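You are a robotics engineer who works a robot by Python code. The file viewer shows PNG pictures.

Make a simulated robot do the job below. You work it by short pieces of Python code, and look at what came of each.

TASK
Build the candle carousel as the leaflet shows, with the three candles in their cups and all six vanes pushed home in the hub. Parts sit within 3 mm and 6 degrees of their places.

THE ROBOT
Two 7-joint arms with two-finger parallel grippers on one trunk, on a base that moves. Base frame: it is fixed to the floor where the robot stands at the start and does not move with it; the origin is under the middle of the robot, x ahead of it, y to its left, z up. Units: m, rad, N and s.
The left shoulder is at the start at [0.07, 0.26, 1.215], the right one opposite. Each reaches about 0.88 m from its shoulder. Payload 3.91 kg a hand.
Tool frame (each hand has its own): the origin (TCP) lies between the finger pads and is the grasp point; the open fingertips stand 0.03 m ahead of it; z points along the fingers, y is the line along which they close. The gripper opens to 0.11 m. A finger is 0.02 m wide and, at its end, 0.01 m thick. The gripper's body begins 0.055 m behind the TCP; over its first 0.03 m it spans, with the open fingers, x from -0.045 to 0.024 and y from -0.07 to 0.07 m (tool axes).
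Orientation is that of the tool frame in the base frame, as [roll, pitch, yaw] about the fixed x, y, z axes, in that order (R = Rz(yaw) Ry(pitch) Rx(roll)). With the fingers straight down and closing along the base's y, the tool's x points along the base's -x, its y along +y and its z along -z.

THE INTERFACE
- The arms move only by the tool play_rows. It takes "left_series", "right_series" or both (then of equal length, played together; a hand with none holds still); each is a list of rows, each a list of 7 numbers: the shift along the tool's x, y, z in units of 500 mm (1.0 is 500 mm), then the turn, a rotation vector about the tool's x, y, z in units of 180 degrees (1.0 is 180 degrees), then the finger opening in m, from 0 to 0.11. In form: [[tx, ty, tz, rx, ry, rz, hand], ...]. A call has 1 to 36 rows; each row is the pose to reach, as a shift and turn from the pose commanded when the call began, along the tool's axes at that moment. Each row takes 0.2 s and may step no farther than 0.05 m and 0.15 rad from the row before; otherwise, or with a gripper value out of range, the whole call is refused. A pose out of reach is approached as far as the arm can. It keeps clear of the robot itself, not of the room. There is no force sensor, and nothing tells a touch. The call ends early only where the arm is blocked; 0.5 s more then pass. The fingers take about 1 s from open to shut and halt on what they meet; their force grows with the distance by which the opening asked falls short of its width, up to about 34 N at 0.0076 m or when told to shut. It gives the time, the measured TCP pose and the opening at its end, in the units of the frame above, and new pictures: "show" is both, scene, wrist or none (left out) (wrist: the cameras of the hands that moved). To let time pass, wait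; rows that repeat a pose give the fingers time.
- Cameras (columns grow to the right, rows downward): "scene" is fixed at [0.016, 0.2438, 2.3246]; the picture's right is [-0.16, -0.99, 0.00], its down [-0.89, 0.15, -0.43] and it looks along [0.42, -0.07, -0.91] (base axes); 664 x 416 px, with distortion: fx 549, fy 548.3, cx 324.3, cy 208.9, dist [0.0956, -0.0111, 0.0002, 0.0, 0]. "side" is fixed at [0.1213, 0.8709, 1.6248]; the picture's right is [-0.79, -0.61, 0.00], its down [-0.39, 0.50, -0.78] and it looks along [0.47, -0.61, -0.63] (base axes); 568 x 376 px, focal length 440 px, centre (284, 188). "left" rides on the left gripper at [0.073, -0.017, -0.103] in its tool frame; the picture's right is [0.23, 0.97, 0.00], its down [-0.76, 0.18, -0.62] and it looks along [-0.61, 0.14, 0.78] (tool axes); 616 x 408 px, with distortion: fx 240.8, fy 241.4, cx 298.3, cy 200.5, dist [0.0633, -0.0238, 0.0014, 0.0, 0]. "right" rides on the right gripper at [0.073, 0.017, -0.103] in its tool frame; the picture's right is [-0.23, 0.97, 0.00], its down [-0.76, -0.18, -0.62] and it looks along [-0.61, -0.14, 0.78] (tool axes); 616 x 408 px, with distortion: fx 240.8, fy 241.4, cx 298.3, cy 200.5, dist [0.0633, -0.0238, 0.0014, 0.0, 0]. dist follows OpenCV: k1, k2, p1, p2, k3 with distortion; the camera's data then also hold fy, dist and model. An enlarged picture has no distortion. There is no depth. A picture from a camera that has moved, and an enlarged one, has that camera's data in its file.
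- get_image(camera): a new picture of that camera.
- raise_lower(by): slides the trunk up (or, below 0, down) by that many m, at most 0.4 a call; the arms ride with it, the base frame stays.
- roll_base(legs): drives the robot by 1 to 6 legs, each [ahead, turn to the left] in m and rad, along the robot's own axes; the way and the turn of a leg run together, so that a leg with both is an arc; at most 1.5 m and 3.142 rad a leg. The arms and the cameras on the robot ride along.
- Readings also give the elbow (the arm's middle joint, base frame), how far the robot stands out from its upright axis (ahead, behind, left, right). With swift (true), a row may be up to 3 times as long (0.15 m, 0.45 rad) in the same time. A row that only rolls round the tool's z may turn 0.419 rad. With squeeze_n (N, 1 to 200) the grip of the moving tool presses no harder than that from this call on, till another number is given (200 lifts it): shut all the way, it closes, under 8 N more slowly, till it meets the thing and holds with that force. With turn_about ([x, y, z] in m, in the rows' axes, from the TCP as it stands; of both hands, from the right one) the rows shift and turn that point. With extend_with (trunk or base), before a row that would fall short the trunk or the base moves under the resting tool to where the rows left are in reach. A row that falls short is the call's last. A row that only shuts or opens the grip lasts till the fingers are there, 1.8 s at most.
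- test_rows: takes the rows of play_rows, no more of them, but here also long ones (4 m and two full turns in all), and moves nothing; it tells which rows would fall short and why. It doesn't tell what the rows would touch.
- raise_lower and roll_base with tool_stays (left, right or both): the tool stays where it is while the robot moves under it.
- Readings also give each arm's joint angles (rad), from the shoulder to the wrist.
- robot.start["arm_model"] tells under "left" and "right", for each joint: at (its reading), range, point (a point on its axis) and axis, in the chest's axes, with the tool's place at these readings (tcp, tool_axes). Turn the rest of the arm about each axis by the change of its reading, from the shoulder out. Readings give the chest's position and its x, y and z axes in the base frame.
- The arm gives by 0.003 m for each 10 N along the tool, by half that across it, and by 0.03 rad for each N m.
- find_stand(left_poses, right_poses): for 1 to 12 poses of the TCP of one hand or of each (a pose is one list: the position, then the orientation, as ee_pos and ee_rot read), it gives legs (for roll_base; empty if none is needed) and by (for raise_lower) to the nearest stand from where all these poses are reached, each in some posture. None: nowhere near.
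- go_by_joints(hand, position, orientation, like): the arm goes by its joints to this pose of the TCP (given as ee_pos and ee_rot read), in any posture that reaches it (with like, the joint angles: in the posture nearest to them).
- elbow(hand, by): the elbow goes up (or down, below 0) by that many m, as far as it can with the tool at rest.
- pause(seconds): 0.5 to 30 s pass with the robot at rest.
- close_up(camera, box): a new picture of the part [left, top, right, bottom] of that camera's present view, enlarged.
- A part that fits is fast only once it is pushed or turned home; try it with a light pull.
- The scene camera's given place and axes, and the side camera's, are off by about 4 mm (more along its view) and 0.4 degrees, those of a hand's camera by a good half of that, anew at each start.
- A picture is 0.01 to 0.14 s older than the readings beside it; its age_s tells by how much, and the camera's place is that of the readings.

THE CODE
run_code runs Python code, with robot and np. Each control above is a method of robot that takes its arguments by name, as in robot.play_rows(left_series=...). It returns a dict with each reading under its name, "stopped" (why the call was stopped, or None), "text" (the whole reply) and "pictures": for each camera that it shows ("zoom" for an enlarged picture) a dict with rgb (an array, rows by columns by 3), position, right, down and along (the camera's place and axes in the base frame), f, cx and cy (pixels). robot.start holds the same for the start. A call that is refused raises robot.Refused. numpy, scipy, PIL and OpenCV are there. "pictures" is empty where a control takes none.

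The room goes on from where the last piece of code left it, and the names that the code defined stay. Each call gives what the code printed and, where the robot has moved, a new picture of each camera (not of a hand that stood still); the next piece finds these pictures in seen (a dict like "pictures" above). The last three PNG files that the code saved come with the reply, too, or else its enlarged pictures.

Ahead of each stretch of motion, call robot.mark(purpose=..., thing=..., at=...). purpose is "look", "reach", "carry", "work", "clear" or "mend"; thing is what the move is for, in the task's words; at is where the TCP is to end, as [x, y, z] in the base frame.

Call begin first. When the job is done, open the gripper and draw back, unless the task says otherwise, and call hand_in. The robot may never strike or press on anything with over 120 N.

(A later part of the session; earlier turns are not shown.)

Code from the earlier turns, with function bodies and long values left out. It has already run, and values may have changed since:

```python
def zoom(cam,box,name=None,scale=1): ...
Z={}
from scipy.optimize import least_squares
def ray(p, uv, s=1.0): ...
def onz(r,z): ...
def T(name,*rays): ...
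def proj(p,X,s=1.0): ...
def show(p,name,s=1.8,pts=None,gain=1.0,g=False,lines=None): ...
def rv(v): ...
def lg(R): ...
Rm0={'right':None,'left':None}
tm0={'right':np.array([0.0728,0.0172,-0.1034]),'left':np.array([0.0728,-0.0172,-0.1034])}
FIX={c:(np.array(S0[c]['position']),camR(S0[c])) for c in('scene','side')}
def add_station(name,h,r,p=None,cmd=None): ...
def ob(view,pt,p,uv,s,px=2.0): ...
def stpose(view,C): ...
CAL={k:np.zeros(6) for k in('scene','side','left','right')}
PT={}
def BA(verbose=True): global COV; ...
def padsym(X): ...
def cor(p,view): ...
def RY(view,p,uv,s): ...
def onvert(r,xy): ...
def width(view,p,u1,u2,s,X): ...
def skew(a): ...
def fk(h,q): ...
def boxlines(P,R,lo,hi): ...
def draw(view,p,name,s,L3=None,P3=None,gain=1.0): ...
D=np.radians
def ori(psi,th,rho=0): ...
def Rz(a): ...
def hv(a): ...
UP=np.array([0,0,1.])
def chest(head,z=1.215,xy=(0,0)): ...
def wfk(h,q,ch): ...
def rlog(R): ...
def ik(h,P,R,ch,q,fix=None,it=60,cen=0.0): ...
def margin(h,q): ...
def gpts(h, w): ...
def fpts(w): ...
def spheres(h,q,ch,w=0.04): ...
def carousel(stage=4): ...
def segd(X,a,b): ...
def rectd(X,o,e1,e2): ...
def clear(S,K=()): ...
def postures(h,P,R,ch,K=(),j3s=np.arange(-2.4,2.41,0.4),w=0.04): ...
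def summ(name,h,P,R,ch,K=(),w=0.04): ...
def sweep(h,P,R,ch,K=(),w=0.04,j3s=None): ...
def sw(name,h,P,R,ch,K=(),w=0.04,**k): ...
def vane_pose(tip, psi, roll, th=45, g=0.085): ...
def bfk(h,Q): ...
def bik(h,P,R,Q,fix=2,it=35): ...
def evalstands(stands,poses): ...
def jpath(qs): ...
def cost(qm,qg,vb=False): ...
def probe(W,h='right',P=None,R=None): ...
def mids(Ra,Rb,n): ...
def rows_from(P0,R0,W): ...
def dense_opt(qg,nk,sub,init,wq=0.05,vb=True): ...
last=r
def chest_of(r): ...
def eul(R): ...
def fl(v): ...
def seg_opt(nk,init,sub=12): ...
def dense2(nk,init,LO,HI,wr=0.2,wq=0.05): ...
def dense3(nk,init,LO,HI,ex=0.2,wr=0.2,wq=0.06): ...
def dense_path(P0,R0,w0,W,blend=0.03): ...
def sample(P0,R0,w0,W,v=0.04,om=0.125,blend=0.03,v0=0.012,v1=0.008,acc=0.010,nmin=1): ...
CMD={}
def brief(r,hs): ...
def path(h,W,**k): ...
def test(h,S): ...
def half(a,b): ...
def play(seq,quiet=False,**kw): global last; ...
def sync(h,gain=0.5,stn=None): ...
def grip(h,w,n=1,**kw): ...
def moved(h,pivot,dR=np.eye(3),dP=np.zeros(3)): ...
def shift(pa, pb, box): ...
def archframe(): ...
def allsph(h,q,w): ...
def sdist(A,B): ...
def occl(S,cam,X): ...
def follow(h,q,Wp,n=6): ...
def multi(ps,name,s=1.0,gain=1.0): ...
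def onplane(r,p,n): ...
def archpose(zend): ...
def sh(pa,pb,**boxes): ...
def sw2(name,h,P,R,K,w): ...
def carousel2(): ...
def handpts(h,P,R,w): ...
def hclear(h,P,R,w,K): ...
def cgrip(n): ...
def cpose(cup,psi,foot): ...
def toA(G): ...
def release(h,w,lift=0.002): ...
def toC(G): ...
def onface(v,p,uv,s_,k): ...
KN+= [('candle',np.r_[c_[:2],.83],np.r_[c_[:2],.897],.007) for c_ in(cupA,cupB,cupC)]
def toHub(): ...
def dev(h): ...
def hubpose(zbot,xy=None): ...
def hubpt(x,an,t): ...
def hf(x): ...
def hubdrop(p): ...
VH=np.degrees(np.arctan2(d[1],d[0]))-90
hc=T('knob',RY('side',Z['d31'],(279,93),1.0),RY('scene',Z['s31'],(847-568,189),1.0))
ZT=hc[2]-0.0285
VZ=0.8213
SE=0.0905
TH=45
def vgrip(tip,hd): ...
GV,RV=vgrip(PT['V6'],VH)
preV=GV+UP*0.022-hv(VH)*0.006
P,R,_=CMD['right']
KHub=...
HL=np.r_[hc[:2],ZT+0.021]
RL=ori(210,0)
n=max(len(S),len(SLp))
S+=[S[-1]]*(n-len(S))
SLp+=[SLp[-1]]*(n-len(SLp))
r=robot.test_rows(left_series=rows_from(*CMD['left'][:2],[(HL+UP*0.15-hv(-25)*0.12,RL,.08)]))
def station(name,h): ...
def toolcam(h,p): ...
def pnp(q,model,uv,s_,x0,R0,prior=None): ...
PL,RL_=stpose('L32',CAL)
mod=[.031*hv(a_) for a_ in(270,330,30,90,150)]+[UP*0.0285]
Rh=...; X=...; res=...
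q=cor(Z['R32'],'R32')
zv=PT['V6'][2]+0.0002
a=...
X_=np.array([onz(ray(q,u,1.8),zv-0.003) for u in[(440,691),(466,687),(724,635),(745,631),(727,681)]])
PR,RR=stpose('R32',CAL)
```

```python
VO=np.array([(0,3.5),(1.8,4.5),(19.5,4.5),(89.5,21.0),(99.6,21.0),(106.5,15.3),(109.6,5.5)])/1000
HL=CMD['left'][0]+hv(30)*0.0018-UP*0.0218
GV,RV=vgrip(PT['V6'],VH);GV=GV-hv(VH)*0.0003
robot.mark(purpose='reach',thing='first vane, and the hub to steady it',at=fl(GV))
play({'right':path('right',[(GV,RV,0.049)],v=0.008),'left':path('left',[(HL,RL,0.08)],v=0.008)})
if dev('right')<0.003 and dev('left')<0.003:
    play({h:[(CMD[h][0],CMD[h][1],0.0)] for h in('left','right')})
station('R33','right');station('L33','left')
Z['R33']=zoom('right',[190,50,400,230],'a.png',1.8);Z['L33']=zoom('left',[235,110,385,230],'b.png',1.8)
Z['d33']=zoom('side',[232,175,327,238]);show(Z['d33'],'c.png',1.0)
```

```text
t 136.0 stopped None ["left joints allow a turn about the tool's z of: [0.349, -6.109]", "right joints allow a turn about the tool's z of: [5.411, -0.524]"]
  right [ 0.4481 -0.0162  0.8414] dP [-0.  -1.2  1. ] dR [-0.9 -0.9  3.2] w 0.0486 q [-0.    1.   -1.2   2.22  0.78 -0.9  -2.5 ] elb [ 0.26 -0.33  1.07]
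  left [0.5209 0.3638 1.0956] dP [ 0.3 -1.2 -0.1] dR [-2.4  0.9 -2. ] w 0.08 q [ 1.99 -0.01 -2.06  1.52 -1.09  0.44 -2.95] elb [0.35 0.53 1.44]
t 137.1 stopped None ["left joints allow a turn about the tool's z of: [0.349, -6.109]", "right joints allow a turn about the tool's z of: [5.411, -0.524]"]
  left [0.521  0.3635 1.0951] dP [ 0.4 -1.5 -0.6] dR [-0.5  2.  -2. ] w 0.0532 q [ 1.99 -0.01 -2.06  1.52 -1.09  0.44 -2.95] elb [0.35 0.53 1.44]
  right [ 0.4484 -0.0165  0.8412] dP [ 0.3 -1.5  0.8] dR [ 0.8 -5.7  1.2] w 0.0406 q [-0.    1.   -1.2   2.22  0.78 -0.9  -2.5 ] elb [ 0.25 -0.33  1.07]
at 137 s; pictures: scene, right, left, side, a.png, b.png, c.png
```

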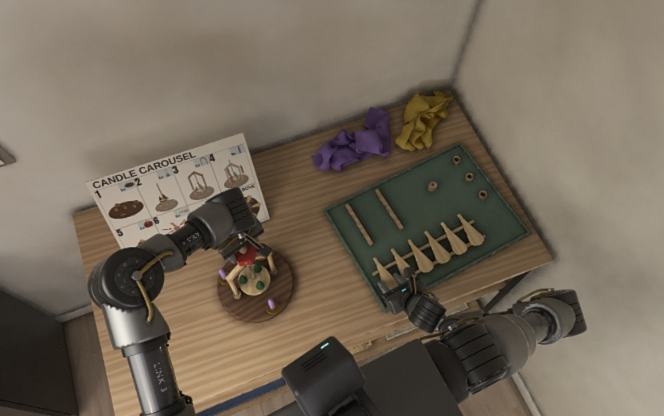

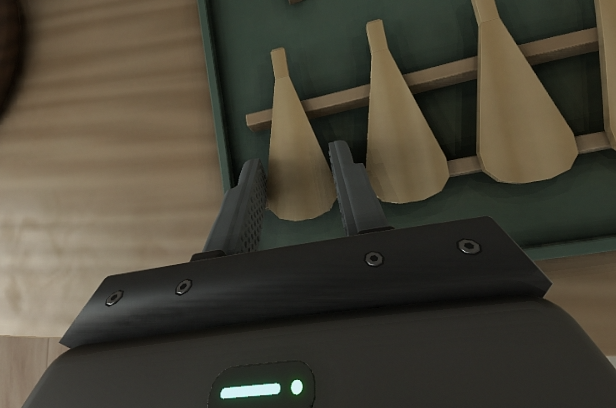

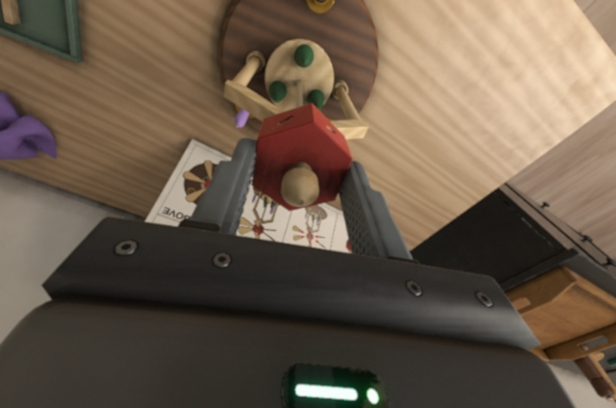

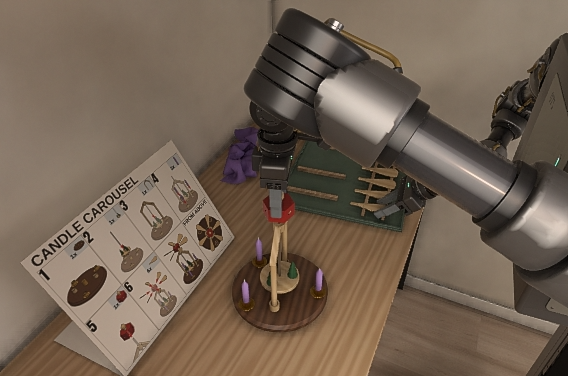

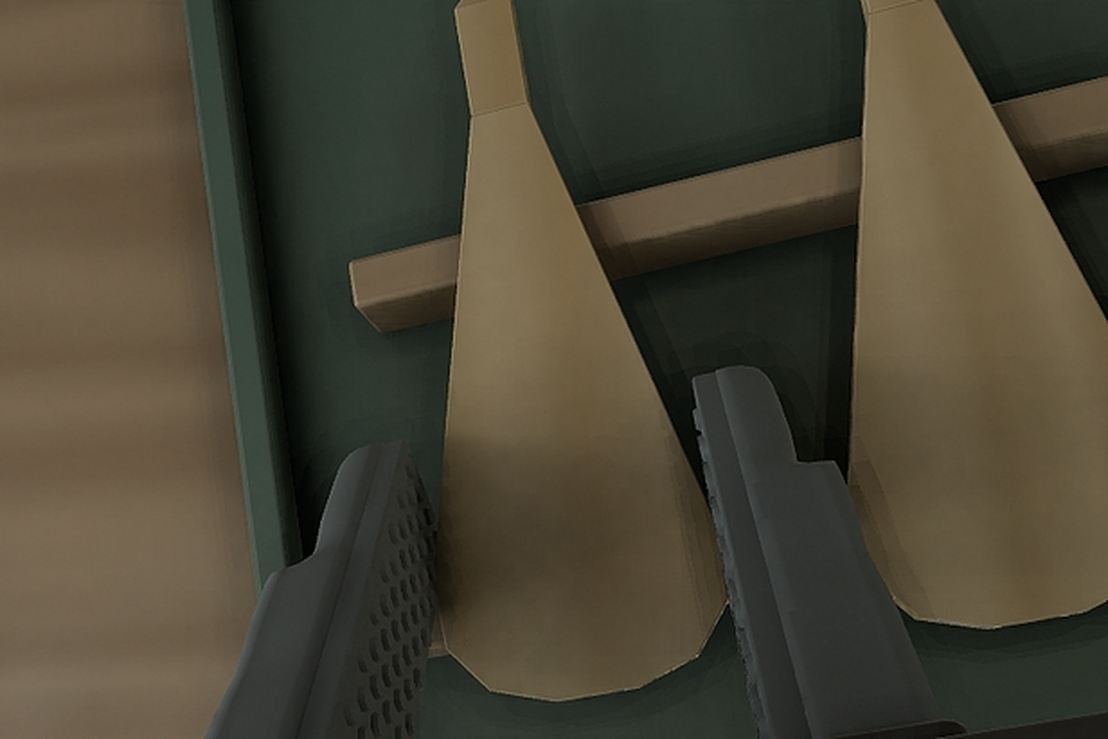

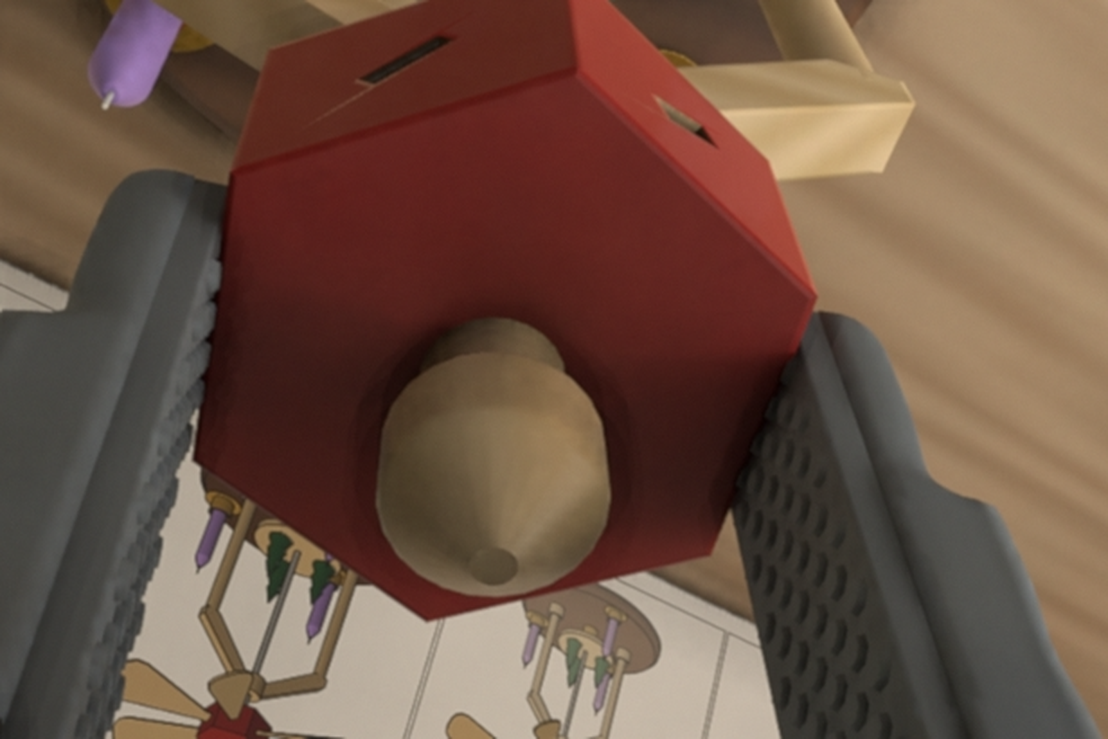

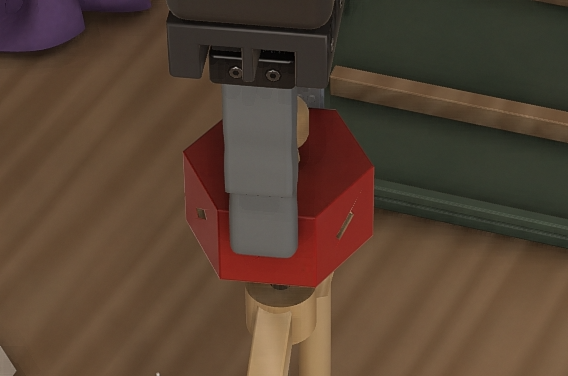

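```python
# object frames: vane x = toward the tab's tip, z = up normal, origin at the tip's centre; hub origin at top centre, x = a corner
def vpt(s_,y,z=0.0015): return np.array([-s_,y,z])
PR,RR=stpose('R33',CAL);PL,RL_=stpose('L33',CAL)
R0v=RR.T@Rz(VH);x0=RR.T@(np.r_[PT['V6'][:2],VZ]-PR);print('expected',x0)
mod=[vpt(.0018,.0045),vpt(.0195,.0045),vpt(.0195,-.0045),vpt(.0996,.021),vpt(.1065,.0153),vpt(.1096,.0055),vpt(.1096,-.0055),vpt(.1065,-.0153),vpt(.0996,-.021)]
vX,vR,res=pnp(toolcam('right',Z['R33']),mod,[(455,11),(470,116),(528,102),(447,652),(489,690),(556,701),(639,688),(698,656),(728,600)],1.8,x0,R0v,np.array([.01,.01,.03]))
print('vane in tool',vX,np.degrees(lg(R0v.T@vR)),res.round(1))
HR=0.0309;HH=0.030
mod=[HR*hv(a_) for a_ in(0,60,120,180,240,300)]+[UP*0.0285,HR*hv(60)-UP*HH]
R0h=np.diag([1.,-1,-1])
hX,hR,res=pnp(toolcam('left',Z['L33']),mod,[(578,74),(232,173),(195,460),(427,622),(712,554),(816,297),(493,566),(268,48)],1.8,[0,0,.021],R0h,np.array([.02,.02,.02]))
print('hub in left tool',hX,np.degrees(lg(R0h.T@hR)),res.round(1),'world',PL+RL_@hX)
def hubworld(PL,RL_): return PL+RL_@hX,RL_@hR
def slot_frame(Xh,Rh,psi=120):
    # slot nearest to facing the vane that comes along heading psi: centre on the face, vane frame
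    ns=[Rh@hv(30+60*k) for k in range(6)];n=max(ns,key=lambda v:-v@hv(psi));up=Rh@UP
    a=-n;Rv_=np.stack([a,np.cross(up,a),up],1)@rv([-D(35),0,0])
    return Xh+n*0.0269-up*0.0148,Rv_
Xs,Rs=slot_frame(*hubworld(PL,RL_));print(Xs,Rs)
def tool_for(Xs,Rs,gap,vX,vR):
    R=Rs@vR.T;return Xs-Rs[:,0]*gap-R@vX,R
Ph,Rh_=tool_for(Xs,Rs,0.008,vX,vR);print(Ph,Rh_[:,2])
def carry_path(Ph,Rh_,Rs):
    P,R,_=CMD['right'];a=Rs[:,0]
    return path('right',[(P+UP*0.06,R,0,0.03),((0.57,0.08,1.03),R@rv(lg(R.T@Rh_)*0.65),0,0.08),(Ph-a*0.06,Rh_,0,0.03),(Ph,Rh_,0)],v0=0.008)
S=carry_path(Ph,Rh_,Rs);print(len(S),[hclear('right',p,r_,.041,KN+KHub)[0] for p,r_,w_ in S[-6:]])
test('right',S+[(Ph+Rs[:,0]*0.036,Rh_,0)])
```

```text
expected [ 0.0536 -0.0007  0.0811]
vane in tool [0.0545 0.     0.0807] [-0.0894 -0.9105 -0.1092] [-1.   0.2  1.1  0.8  0.1  0.2 -2.3 -1.2  0.3  1.   2.6  0.1 -4.8  0.4  1.1 -1.   2.8 -0.3]
hub in left tool [-0.0008  0.      0.0205] [-0.0715  0.1132  0.3373] [-0.7 -4.   0.2  0.4 -0.8 -0.1  0.5 -1.5 -2.8  0.5 -0.5 -0.5  1.3  3.1  2.7  2.1] world [0.5218 0.364  1.0748]
[0.5353 0.3408 1.0599] [[-0.5017 -0.7086 -0.4962]
 [ 0.865  -0.4097 -0.2895]
 [ 0.0019 -0.5744  0.8185]]
[0.5777 0.2459 1.0761] [ 0.0022  0.81   -0.5864]
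22 [0.1325, 0.1219, 0.1052, 0.0925, 0.0839, 0.0788]
every row is in reach
at 137 s; pictures: scene, side
```

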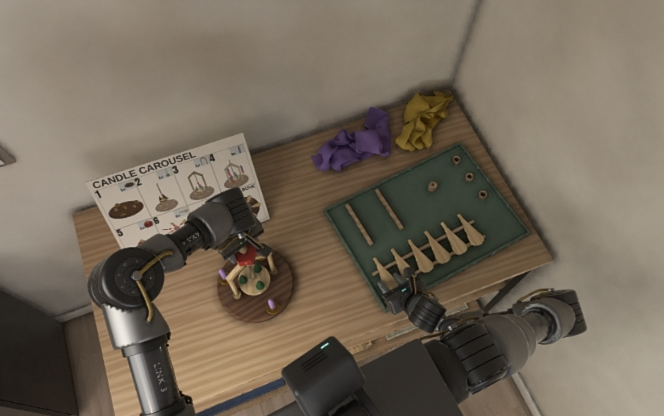

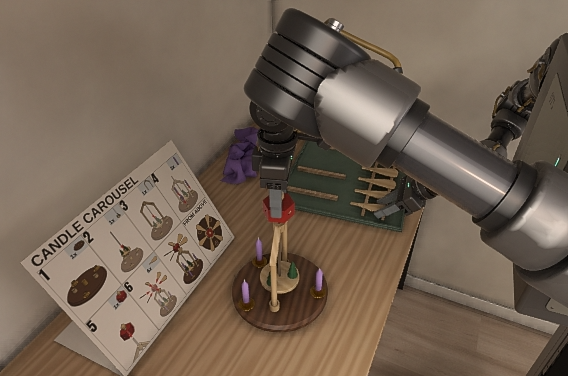

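```python
Ph,Rh_=tool_for(Xs,Rs,0.012,vX,vR)
S=carry_path(Ph,Rh_,Rs)
robot.mark(purpose='carry',thing='first vane',at=fl(Ph+Rs[:,0]*0.03))
play({'right':S})
station('R34','right');station('L34','left')
Z['R34']=zoom('right',[190,0,400,230],'a.png',1.8);Z['R34h']=zoom('right',[215,0,335,90],'b.png',1.8);Z['L34']=zoom('left',[120,60,300,200],'c.png',1.8)
```

```text
t 141.9 stopped None ["right joints allow a turn about the tool's z of: [5.76, -0.349]"]
  right [0.5797 0.2439 1.0761] dP [-0.   1.5 -0. ] dR [-2.5  3.1 -2.6] w 0.0406 q [ 1.2   0.75 -1.22  1.86 -0.82  0.02 -2.65] elb [ 0.49 -0.19  1.2 ]
at 142 s; pictures: scene, right, side, a.png, b.png, c.png
```

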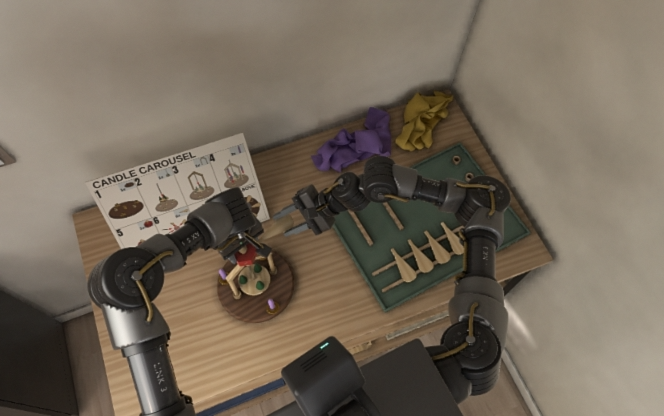

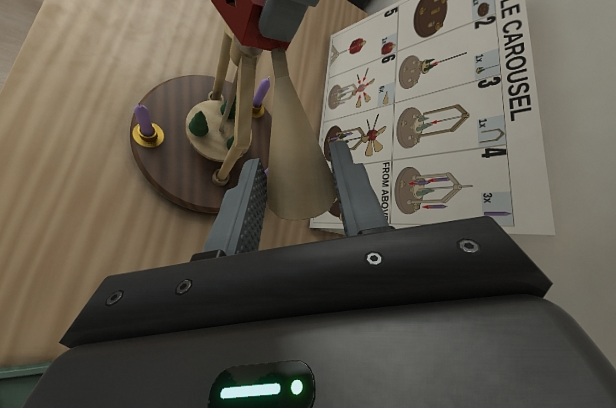

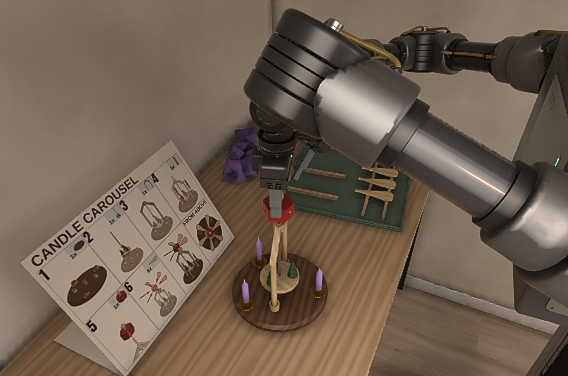

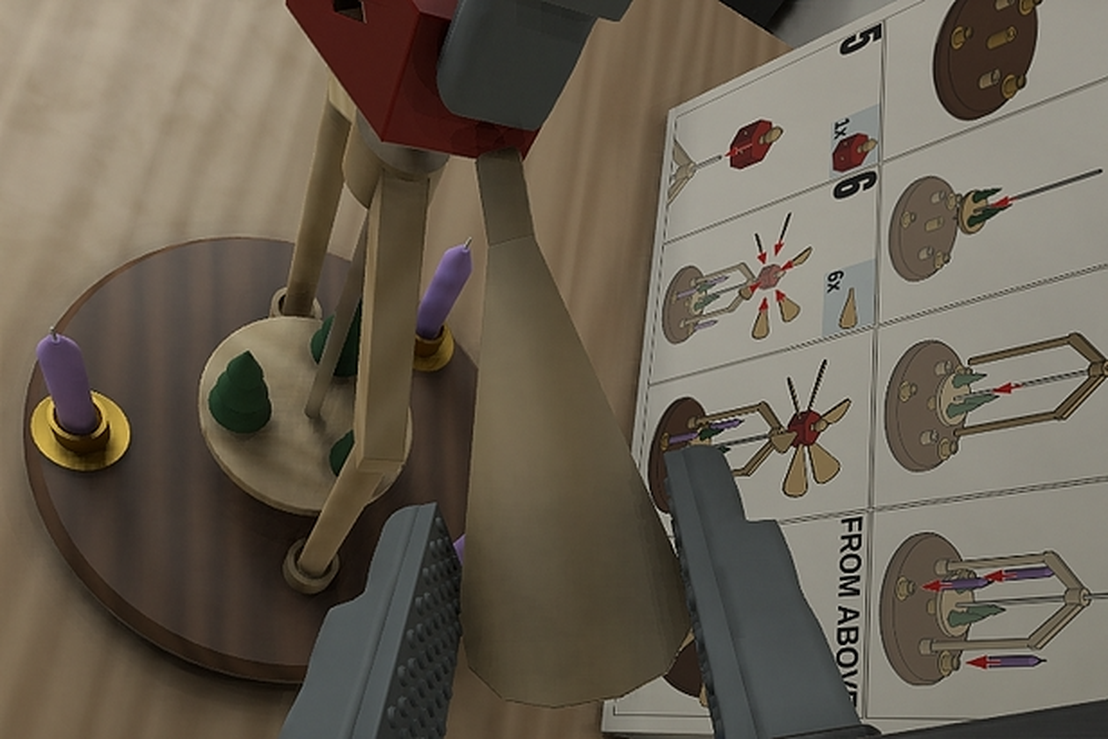

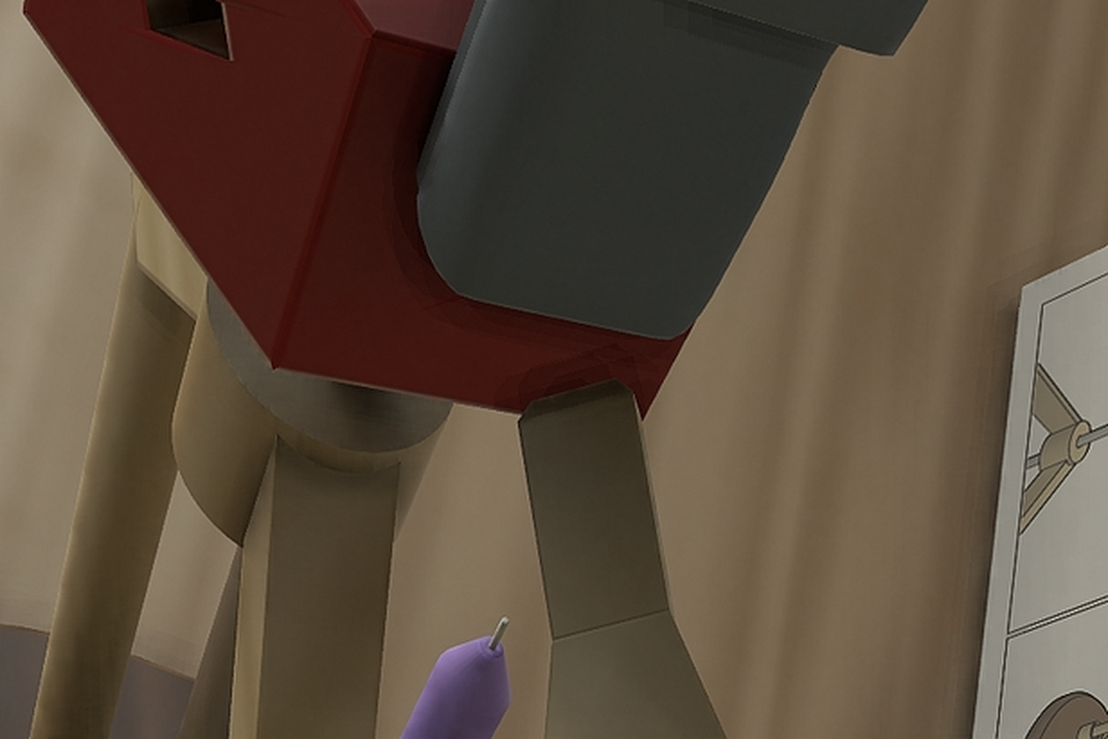

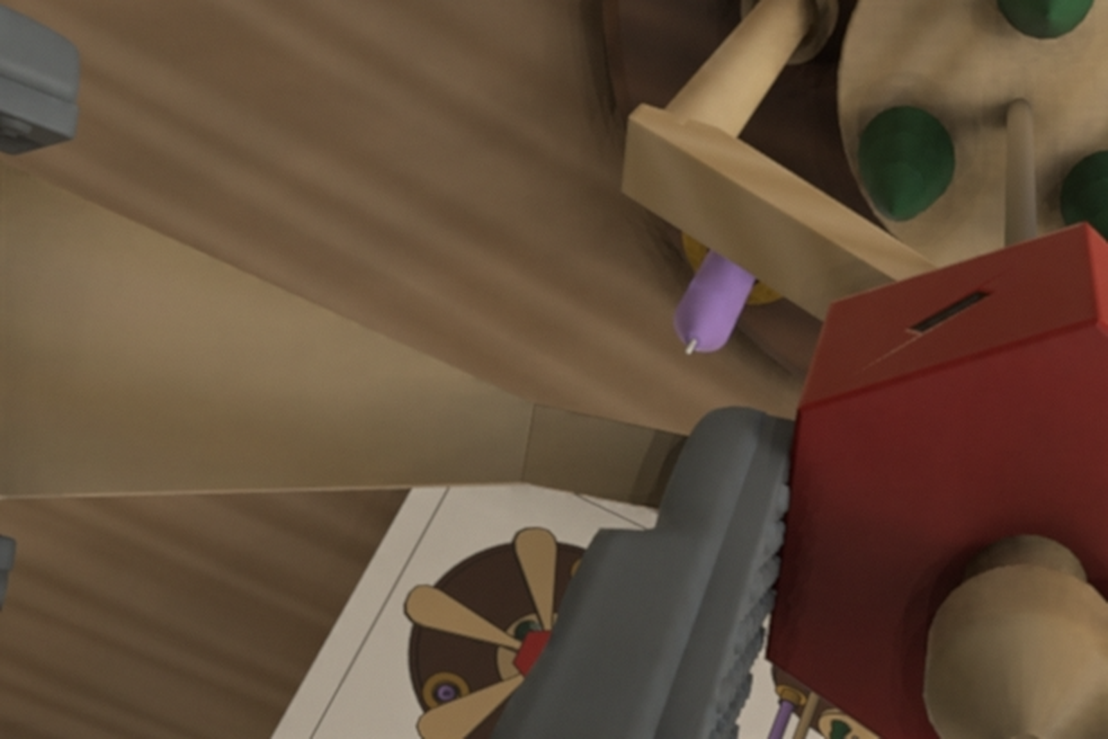

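```python
from scipy.ndimage import map_coordinates,gaussian_filter
def vane_edges(cam_o):
    # silhouette segments (vane frame) seen from cam_o, with outward normals
    P2=[(-s_,w_) for s_,w_ in VO]+[(-s_,-w_) for s_,w_ in VO[::-1]];E=[]
    for i in range(len(P2)):
        A=np.array(P2[i]);B_=np.array(P2[(i+1)%len(P2)]);d=B_-A;n=np.array([d[1],-d[0]]);n/=np.linalg.norm(n)
        if n@((A+B_)/2-np.array([-.06,0]))<0: n=-n
        z=0.0015*np.sign(cam_o[2])*(-1 if n@(cam_o[:2]-A)>0 else 1)
        if max(A[0],B_[0])>-1e-4:
            if abs(d[0])>1e-6: continue
            z*=0.5
        E.append((np.r_[A,z],np.r_[B_,z]))
    return E
def hub_edges(cam_o):
    E=[];vis=[hv(30+60*k)@cam_o>0.0269 for k in range(6)]
    for k in range(6):
        z=-HH if vis[k] else 0;E.append((HR*hv(60*k)+UP*z,HR*hv(60*k+60)+UP*z))
        if vis[k]!=vis[k-1]: E.append((HR*hv(60*k),HR*hv(60*k)-UP*HH))
    return E
def boxes_of(h,P,R,w,mg=0.0012):
    B=[((-.024,-.052,-.11),(.024,.052,-.055))]
    for sg in(-1,1):
        for t,z0,z1 in((.0105,-.055,.0283),(.0165,-.055,.007)):
            y=sorted((sg*w/2,sg*(w/2+t)));B.append(((-.0105,y[0],z0),(.0105,y[1],z1)))
    return [(P,R,np.array(lo)-mg,np.array(hi)+mg) for lo,hi in B]
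def occluded(o,X,boxes):
    out=np.zeros(len(X),bool)
    for P,R,lo,hi in boxes:
        a=(o-P)@R;d=(X-P)@R-a;d=np.where(np.abs(d)<1e-9,1e-9,d);t0=(lo-a)/d;t1=(hi-a)/d
        tn=np.minimum(t0,t1).max(1);tf=np.maximum(t0,t1).min(1);out|=(tn<tf)&(tn<1.0)&(tf>0)
    return out
def find_edges(q,E,X,R,boxes,rng_px,kind,step=0.002):
    img=gaussian_filter(q['rgb'].astype(float),(0.8,0.8,0));H,W_=img.shape[:2];out=[]
    for A,B_ in E:
        L=np.linalg.norm(B_-A);n=max(2,int(L/step));t=(np.arange(n)+.5)/n;t=t[(t*L>0.0008)&((1-t)*L>0.0008)]
        Pm=A+t[:,None]*(B_-A);Pw=X+Pm@R.T;ok=~occluded(q['position'],Pw,boxes)&((Pw-q['position'])@q['along']>0.02)
        u=proj(q,Pw);u2=proj(q,Pw+(R@(B_-A))*0.01);tg=u2-u;tg/=np.linalg.norm(tg,axis=1)[:,None];nn=np.c_[tg[:,1],-tg[:,0]]
        for i in np.where(ok)[0]:
            k=np.arange(-rng_px-2,rng_px+2.01,0.5);pts=u[i]+k[:,None]*nn[i]
            if pts.min()<3 or pts[:,0].max()>W_-4 or pts[:,1].max()>H-4: continue
            prof=np.mean([np.stack([map_coordinates(img[:,:,c],(pts+j*tg[i])[:,::-1].T,order=1) for c in range(3)],1) for j in(-2,0,2)],0)
            if kind=='hub': g=np.abs(np.gradient((prof[:,0]-prof[:,1])/(prof.sum(1)+30)))*600
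            else: g=np.linalg.norm(np.gradient(prof,axis=0),axis=1)*2
            j=np.argmax((g*np.exp(-.5*(k/(rng_px*1.2))**2))[3:-3])+3
            if g[j]<(9 if kind=='hub' else 4) or g[j]<g[j-1] or g[j]<g[j+1]: continue
            kk=k[j]+0.5*0.5*(g[j-1]-g[j+1])/min(g[j-1]-2*g[j]+g[j+1],-1e-9)
            out.append((Pm[i],u[i]+kk*nn[i],nn[i]))
    return out
def joint_fit(sR,sL,views,vprior,hprior,vsig=(0.0007,0.008),draw=None,ranges=(9,5,3,2.5),wR=0.0406):
    """views: [(hand or fixed camera, picture)]; unknowns: right and left hand pose, vane in right tool, hub in left tool"""
    P0R,R0R=stpose(sR,CAL);P0L,R0L=stpose(sL,CAL)
    def un(x):
        PR,RR=P0R+x[0:3],rv(x[3:6])@R0R;PL,RL=P0L+x[6:9],rv(x[9:12])@R0L
        v=(vprior[0]+x[12:15],vprior[1]@rv(x[15:18]));h=(hprior[0]+x[18:21],hprior[1]@rv(x[21:24]))
        return dict(right=(PR,RR),left=(PL,RL),vane=(PR+RR@v[0],RR@v[1]),hub=(PL+RL@h[0],RL@h[1]),v=v,h=h)
    def cam(c,p,U,x):
        if c in FIX:
            q=cor(p,c);q['position']=q['position']+x[24:27];return q
        t=toolcam(c,p);P,R=U[c];t.update(position=P+R@t['position'],right=R@t['right'],down=R@t['down'],along=R@t['along']);return t
    sig=np.array([.0007]*3+[.0012]*3+[.0007]*3+[.0012]*3+[vsig[0]]*3+[vsig[1]]*3+[.0004]*3+[.004]*3+[.0008]*3);x=np.zeros(27)
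    for rg in ranges:
        U=un(x);M=[];bx=boxes_of('right',*U['right'],wR)+boxes_of('left',*U['left'],0.0532)
        vb=[(*U['vane'],np.array([-.03,-.0075,-.003]),np.array([.001,.0075,.003]))];hb_=[(*U['hub'],np.array([-.027,-.024,-.031]),np.array([.027,.024,.001])),(*U['hub'],np.array([-.011,-.011,0]),np.array([.011,.011,.029]))]
        for c,p in views:
            q=cam(c,p,U,x)
            for kind,ef,ex in(('vane',vane_edges,hb_),('hub',hub_edges,vb)):
                X,R=U[kind];m_=find_edges(q,ef(R.T@(q['position']-X)),X,R,bx+ex,rg,kind)
                if len(m_): M.append((c,p,kind,*[np.array(z_) for z_ in zip(*m_)]))
        def f(x):
            U=un(x);r=[x/sig]
            for c,p,kind,Pm,uv,nn in M:
                X,R=U[kind];r.append(((proj(cam(c,p,U,x),X+Pm@R.T)-uv)*nn).sum(1)/1.2)
            return np.concatenate(r)
        def rho(z):
            o=np.stack([z,np.ones_like(z),0*z]);c=0.6;t=1+z[27:]/c;o[0,27:]=c*np.log(t);o[1,27:]=1/t;o[2,27:]=-1/(c*t*t);return o
        s=least_squares(f,x,x_scale=.001,loss=rho,max_nfev=15);x=s.x
    U=un(x);i=27;info=[]
    for c,p,kind,Pm,uv,nn in M:
        r=s.fun[i:i+len(Pm)]*1.2;i+=len(Pm);info.append('%s/%s n%d med%.2f'%(c,kind,len(Pm),np.median(np.abs(r))))
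    print(info)
    Xs,Rs=slot_frame(*U['hub']);d=Rs.T@(U['vane'][0]-Xs);e=np.degrees(lg(Rs.T@U['vane'][1]))
    print('tip from slot mouth (along, wide, thin) mm',(d*1000).round(2),'turn (roll,pitch,yaw) deg',e.round(2),'| vane in hand',(x[12:15]*1000).round(1),np.degrees(x[15:18]).round(1),'hub in hand',(x[18:21]*1000).round(1),np.degrees(x[21:24]).round(1))
    if draw:
        ims=[]
        for c,p in views:
            q=cam(c,p,U,x);L=[]
            for kind,ef in(('vane',vane_edges),('hub',hub_edges)):
                X,R=U[kind];L+=[proj(q,X+np.array(e_)@R.T) for e_ in ef(R.T@(q['position']-X))]
            L.append(proj(q,Xs+np.array([(0,.005,.0017),(0,-.005,.0017),(0,-.005,-.0017),(0,.005,-.0017),(0,.005,.0017)])@Rs.T))
            ims.append(show(p,None,1.0,lines=L,gain=1.5,pts=np.vstack([m_[4] for m_ in M if m_[1] is p]+[np.zeros((0,2))])[::2]))
        multi(ims[:2],draw)
        if len(ims)>2: multi(ims[2:],draw.replace('.png','2.png'))
    U.update(Xs=Xs,Rs=Rs,d=d);return U
Z['s34']=zoom('scene',[215,195,326,265])
V34=[('right',Z['R34h']),('left',Z['L34']),('right',Z['R34']),('scene',Z['s34'])]
U=joint_fit('R34','L34',V34[:3],(vX,vR),(hX,hR),draw='a.png')
U=joint_fit('R34','L34',V34,(vX,vR),(hX,hR),draw='a.png')
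U1=joint_fit('R34','L34',[V34[0],V34[2]],(vX,vR),(hX,hR))
```

```text
['right/vane n26 med0.52', 'right/hub n22 med0.11', 'left/vane n57 med0.30', 'left/hub n30 med0.15', 'right/vane n96 med0.17', 'right/hub n21 med0.20']
tip from slot mouth (along, wide, thin) mm [-10.87  -2.04  -1.68] turn (roll,pitch,yaw) deg [ 0.48  0.41 -0.09] | vane in hand [ 0.4  0.1 -0.2] [ 0.2  0.2 -0. ] hub in hand [-0.  -0.1  0. ] [0.  0.  0.1]
['right/vane n23 med0.57', 'right/hub n22 med0.07', 'left/vane n58 med0.38', 'left/hub n30 med0.13', 'right/vane n97 med0.14', 'right/hub n22 med0.14', 'scene/vane n66 med0.16', 'scene/hub n15 med0.48']
tip from slot mouth (along, wide, thin) mm [-10.99  -2.07  -1.42] turn (roll,pitch,yaw) deg [ 0.37  0.53 -0.04] | vane in hand [ 0.5  0.1 -0.3] [0.1 0.3 0. ] hub in hand [-0. -0. -0.] [-0.   0.1  0. ]
['right/vane n23 med0.46', 'right/hub n22 med0.08', 'right/vane n95 med0.15', 'right/hub n22 med0.17']
tip from slot mouth (along, wide, thin) mm [-10.89  -2.03  -1.67] turn (roll,pitch,yaw) deg [ 0.35  0.45 -0.14] | vane in hand [ 0.4  0.1 -0.2] [ 0.2  0.2 -0. ] hub in hand [0.3 0.1 0. ] [ 0. -0.  0.]
at 142 s; pictures: a.png, a2.png
```

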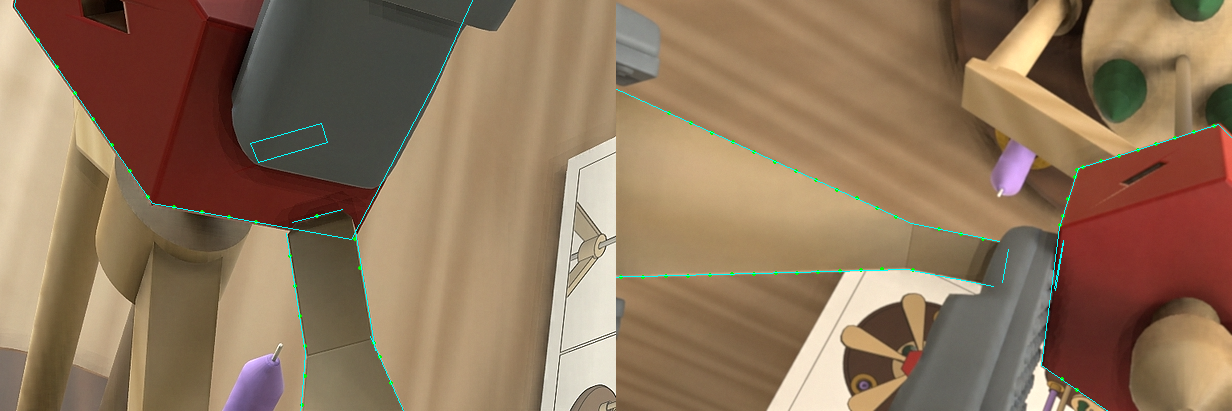

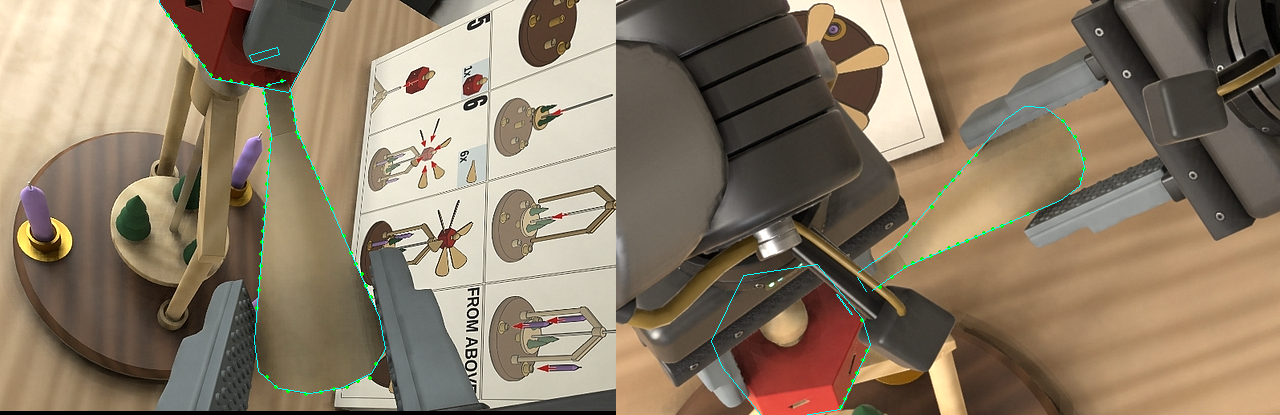

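```python
import inspect
print(last['text'])
a=zoom('right',[215,0,335,90]);b=zoom('left',[120,60,300,200])
multi([a,b],'a.png')
multi([robot.get_image(camera='scene')['pictures']['scene'],robot.get_image(camera='side')['pictures']['side']],'b.png')
```

```text
time: 141.9
left_ee_pos: [0.521, 0.3637, 1.0951]
left_ee_rot: [3.141, -0.002, -2.62]
left_width: 0.0532
left_joint angles: [1.986, -0.014, -2.061, 1.52, -1.093, 0.442, -2.948]
left_elbow: [0.3535, 0.5253, 1.4372]
right_ee_pos: [0.5797, 0.2439, 1.0761]
right_ee_rot: [2.371, -0.609, 2.606]
right_width: 0.0406
right_joint angles: [1.204, 0.752, -1.22, 1.861, -0.822, 0.017, -2.653]
right_elbow: [0.4947, -0.1878, 1.2045]
right joints allow a turn about the tool's z of: [5.76, -0.349]
trunk travel left (down, up): [-0.809, 0.131]
robot x, y, heading: [0.0155, 0.1857, 0.29]
stands out: [0.602, 0.284, 0.327, 0.574]
chest position: [0.016, 0.1864, 1.2994]
chest axes: [[0.9573, 0.2892, -0.0002], [-0.2892, 0.9573, 0.0], [0.0001, 0.0001, 1.0]]
at 142 s; pictures: a.png, b.png
```

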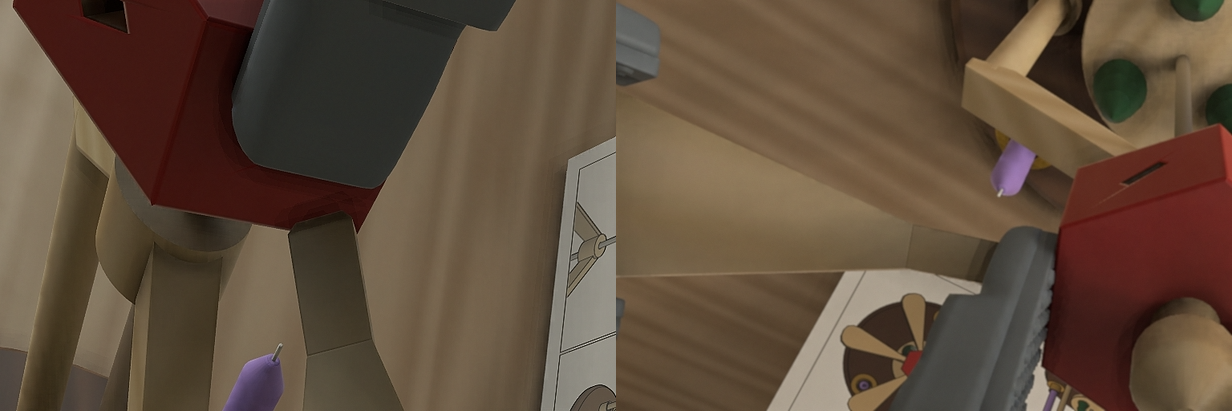

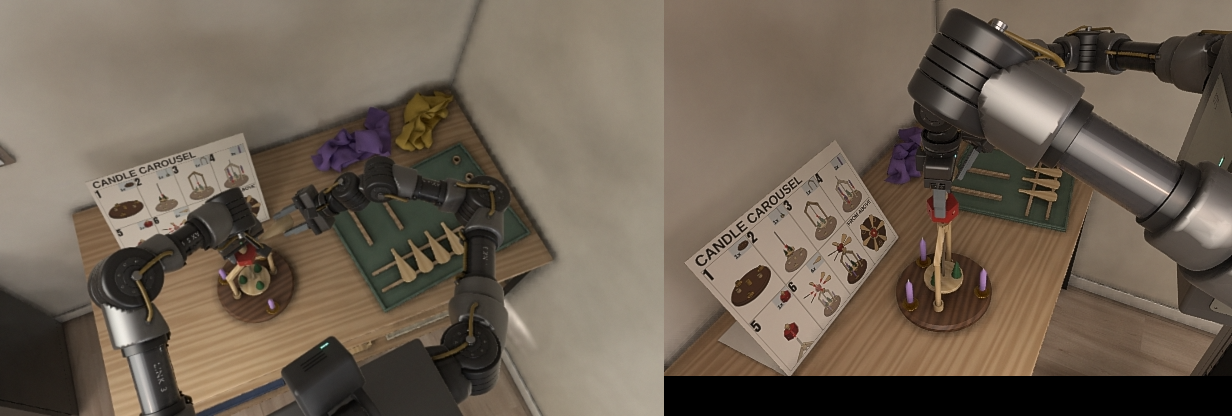

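```python
def views_for(lbox=[120,60,300,200]):
    return [('right',zoom('right',[215,0,335,90])),('left',zoom('left',lbox)),('right',zoom('right',[190,0,400,230])),('scene',zoom('scene',[215,195,326,265]))]
Rs=U['Rs'];tip=U['vane'][0]
dR=U['Rs']@U['vane'][1].T
tgt=moved('right',tip+(CMD['right'][0]-U['right'][0]),dR,Rs@np.array([0.008,0.00205,0.0015]))
robot.mark(purpose='carry',thing='vane 1',at=tgt[0].tolist())
play({'right':path('right',[tgt],v=0.005)})
station('R61','right');station('L61','left')
U=joint_fit('R61','L61',views_for(),U['v'],U['h'],draw='a.png')
```

```text
t 142.6 stopped None ["right joints allow a turn about the tool's z of: [5.76, -0.349]"]
  right [0.5739 0.2488 1.0743] dP [-0.1  0.7 -1.2] dR [-2.9  4.3  2.8] w 0.0406 q [ 1.2   0.75 -1.22  1.87 -0.81  0.01 -2.65] elb [ 0.5  -0.19  1.2 ]
['right/vane n22 med0.25', 'right/hub n28 med0.21', 'left/vane n51 med0.24', 'left/hub n30 med0.11', 'right/vane n87 med0.17', 'right/hub n27 med0.17', 'scene/vane n66 med0.16', 'scene/hub n15 med0.21']
tip from slot mouth (along, wide, thin) mm [-3.71  1.02  0.6 ] turn (roll,pitch,yaw) deg [0.05 0.19 0.13] | vane in hand [-0.2  0.   0.1] [ 0.   0.3 -0. ] hub in hand [-0.  -0.   0.1] [-0.  0.  0.]
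at 143 s; pictures: scene, right, side, a.png, a2.png
```

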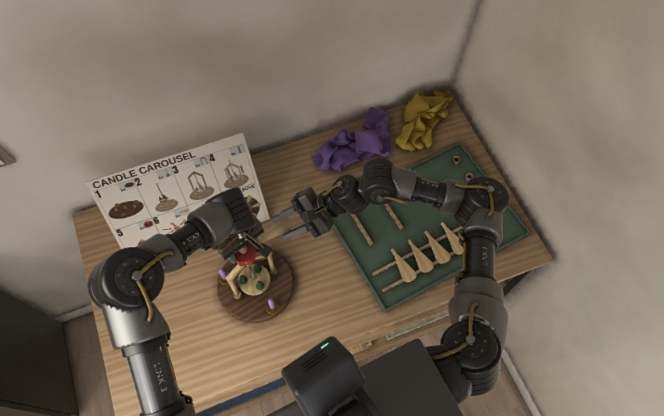

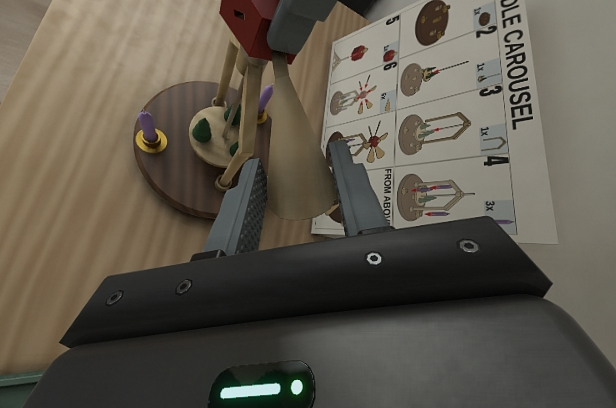

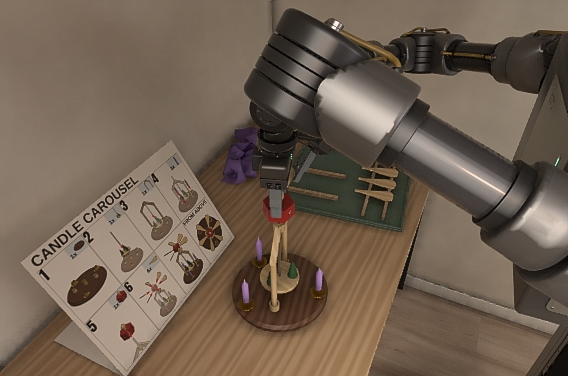

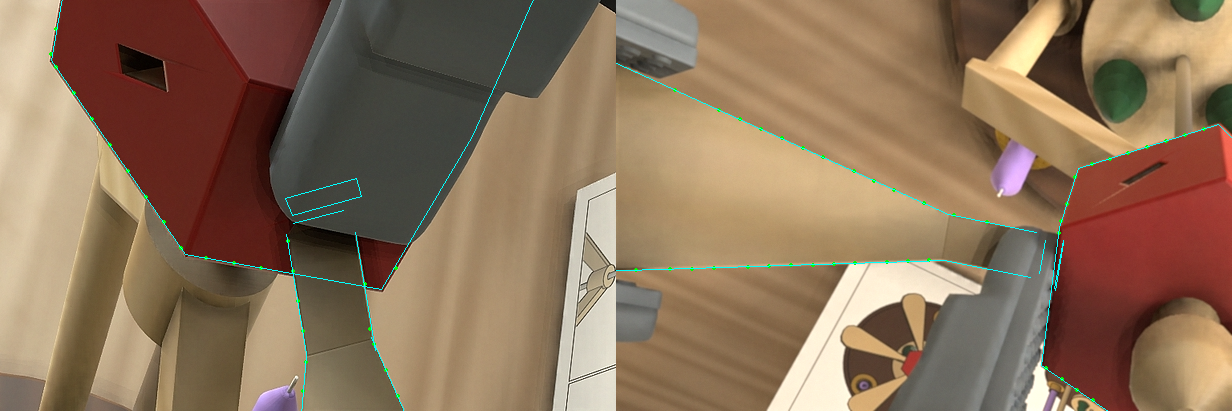

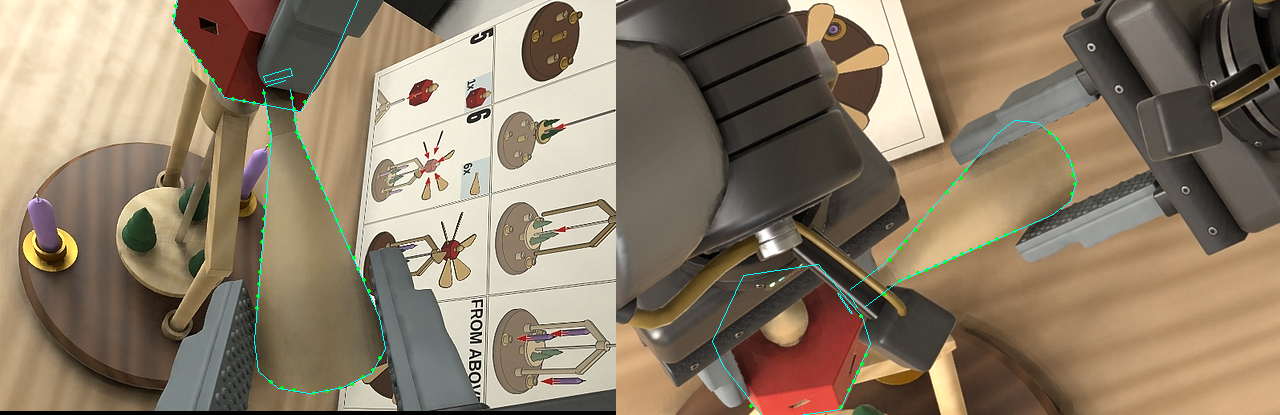

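```python
Rs=U['Rs'];P,R,w=CMD['right']
A=P+Rs@np.array([0.003,-0.0009,-0.0005]);B=A+Rs[:,0]*0.0047
robot.mark(purpose='carry',thing='vane 1',at=B.tolist())
play({'right':path('right',[(A,R,w,0.001),(B,R,w)],v=0.003)})
station('R62','right');station('L62','left')
U=joint_fit('R62','L62',views_for(),U['v'],U['h'],draw='a.png')
```

```text
t 143.5 stopped None ["right joints allow a turn about the tool's z of: [5.76, -0.349]"]
  right [0.5717 0.2551 1.0751] dP [ 0.7 -0.2 -0.5] dR [-2.7  3.1 -0.8] w 0.0406 q [ 1.2   0.73 -1.22  1.88 -0.81 -0.01 -2.64] elb [ 0.5  -0.18  1.2 ]
['right/vane n18 med0.23', 'right/hub n32 med0.45', 'left/vane n51 med0.26', 'left/hub n29 med0.12', 'right/vane n82 med0.18', 'right/hub n30 med0.19', 'scene/vane n51 med0.10', 'scene/hub n12 med0.36']
tip from slot mouth (along, wide, thin) mm [ 3.32  0.05 -0.05] turn (roll,pitch,yaw) deg [-0.06  0.42  0.08] | vane in hand [-0.  -0.  -0.1] [-0.   0.1  0. ] hub in hand [ 0.  0. -0.] [-0. -0.  0.]
at 144 s; pictures: scene, right, side, a.png, a2.png
```

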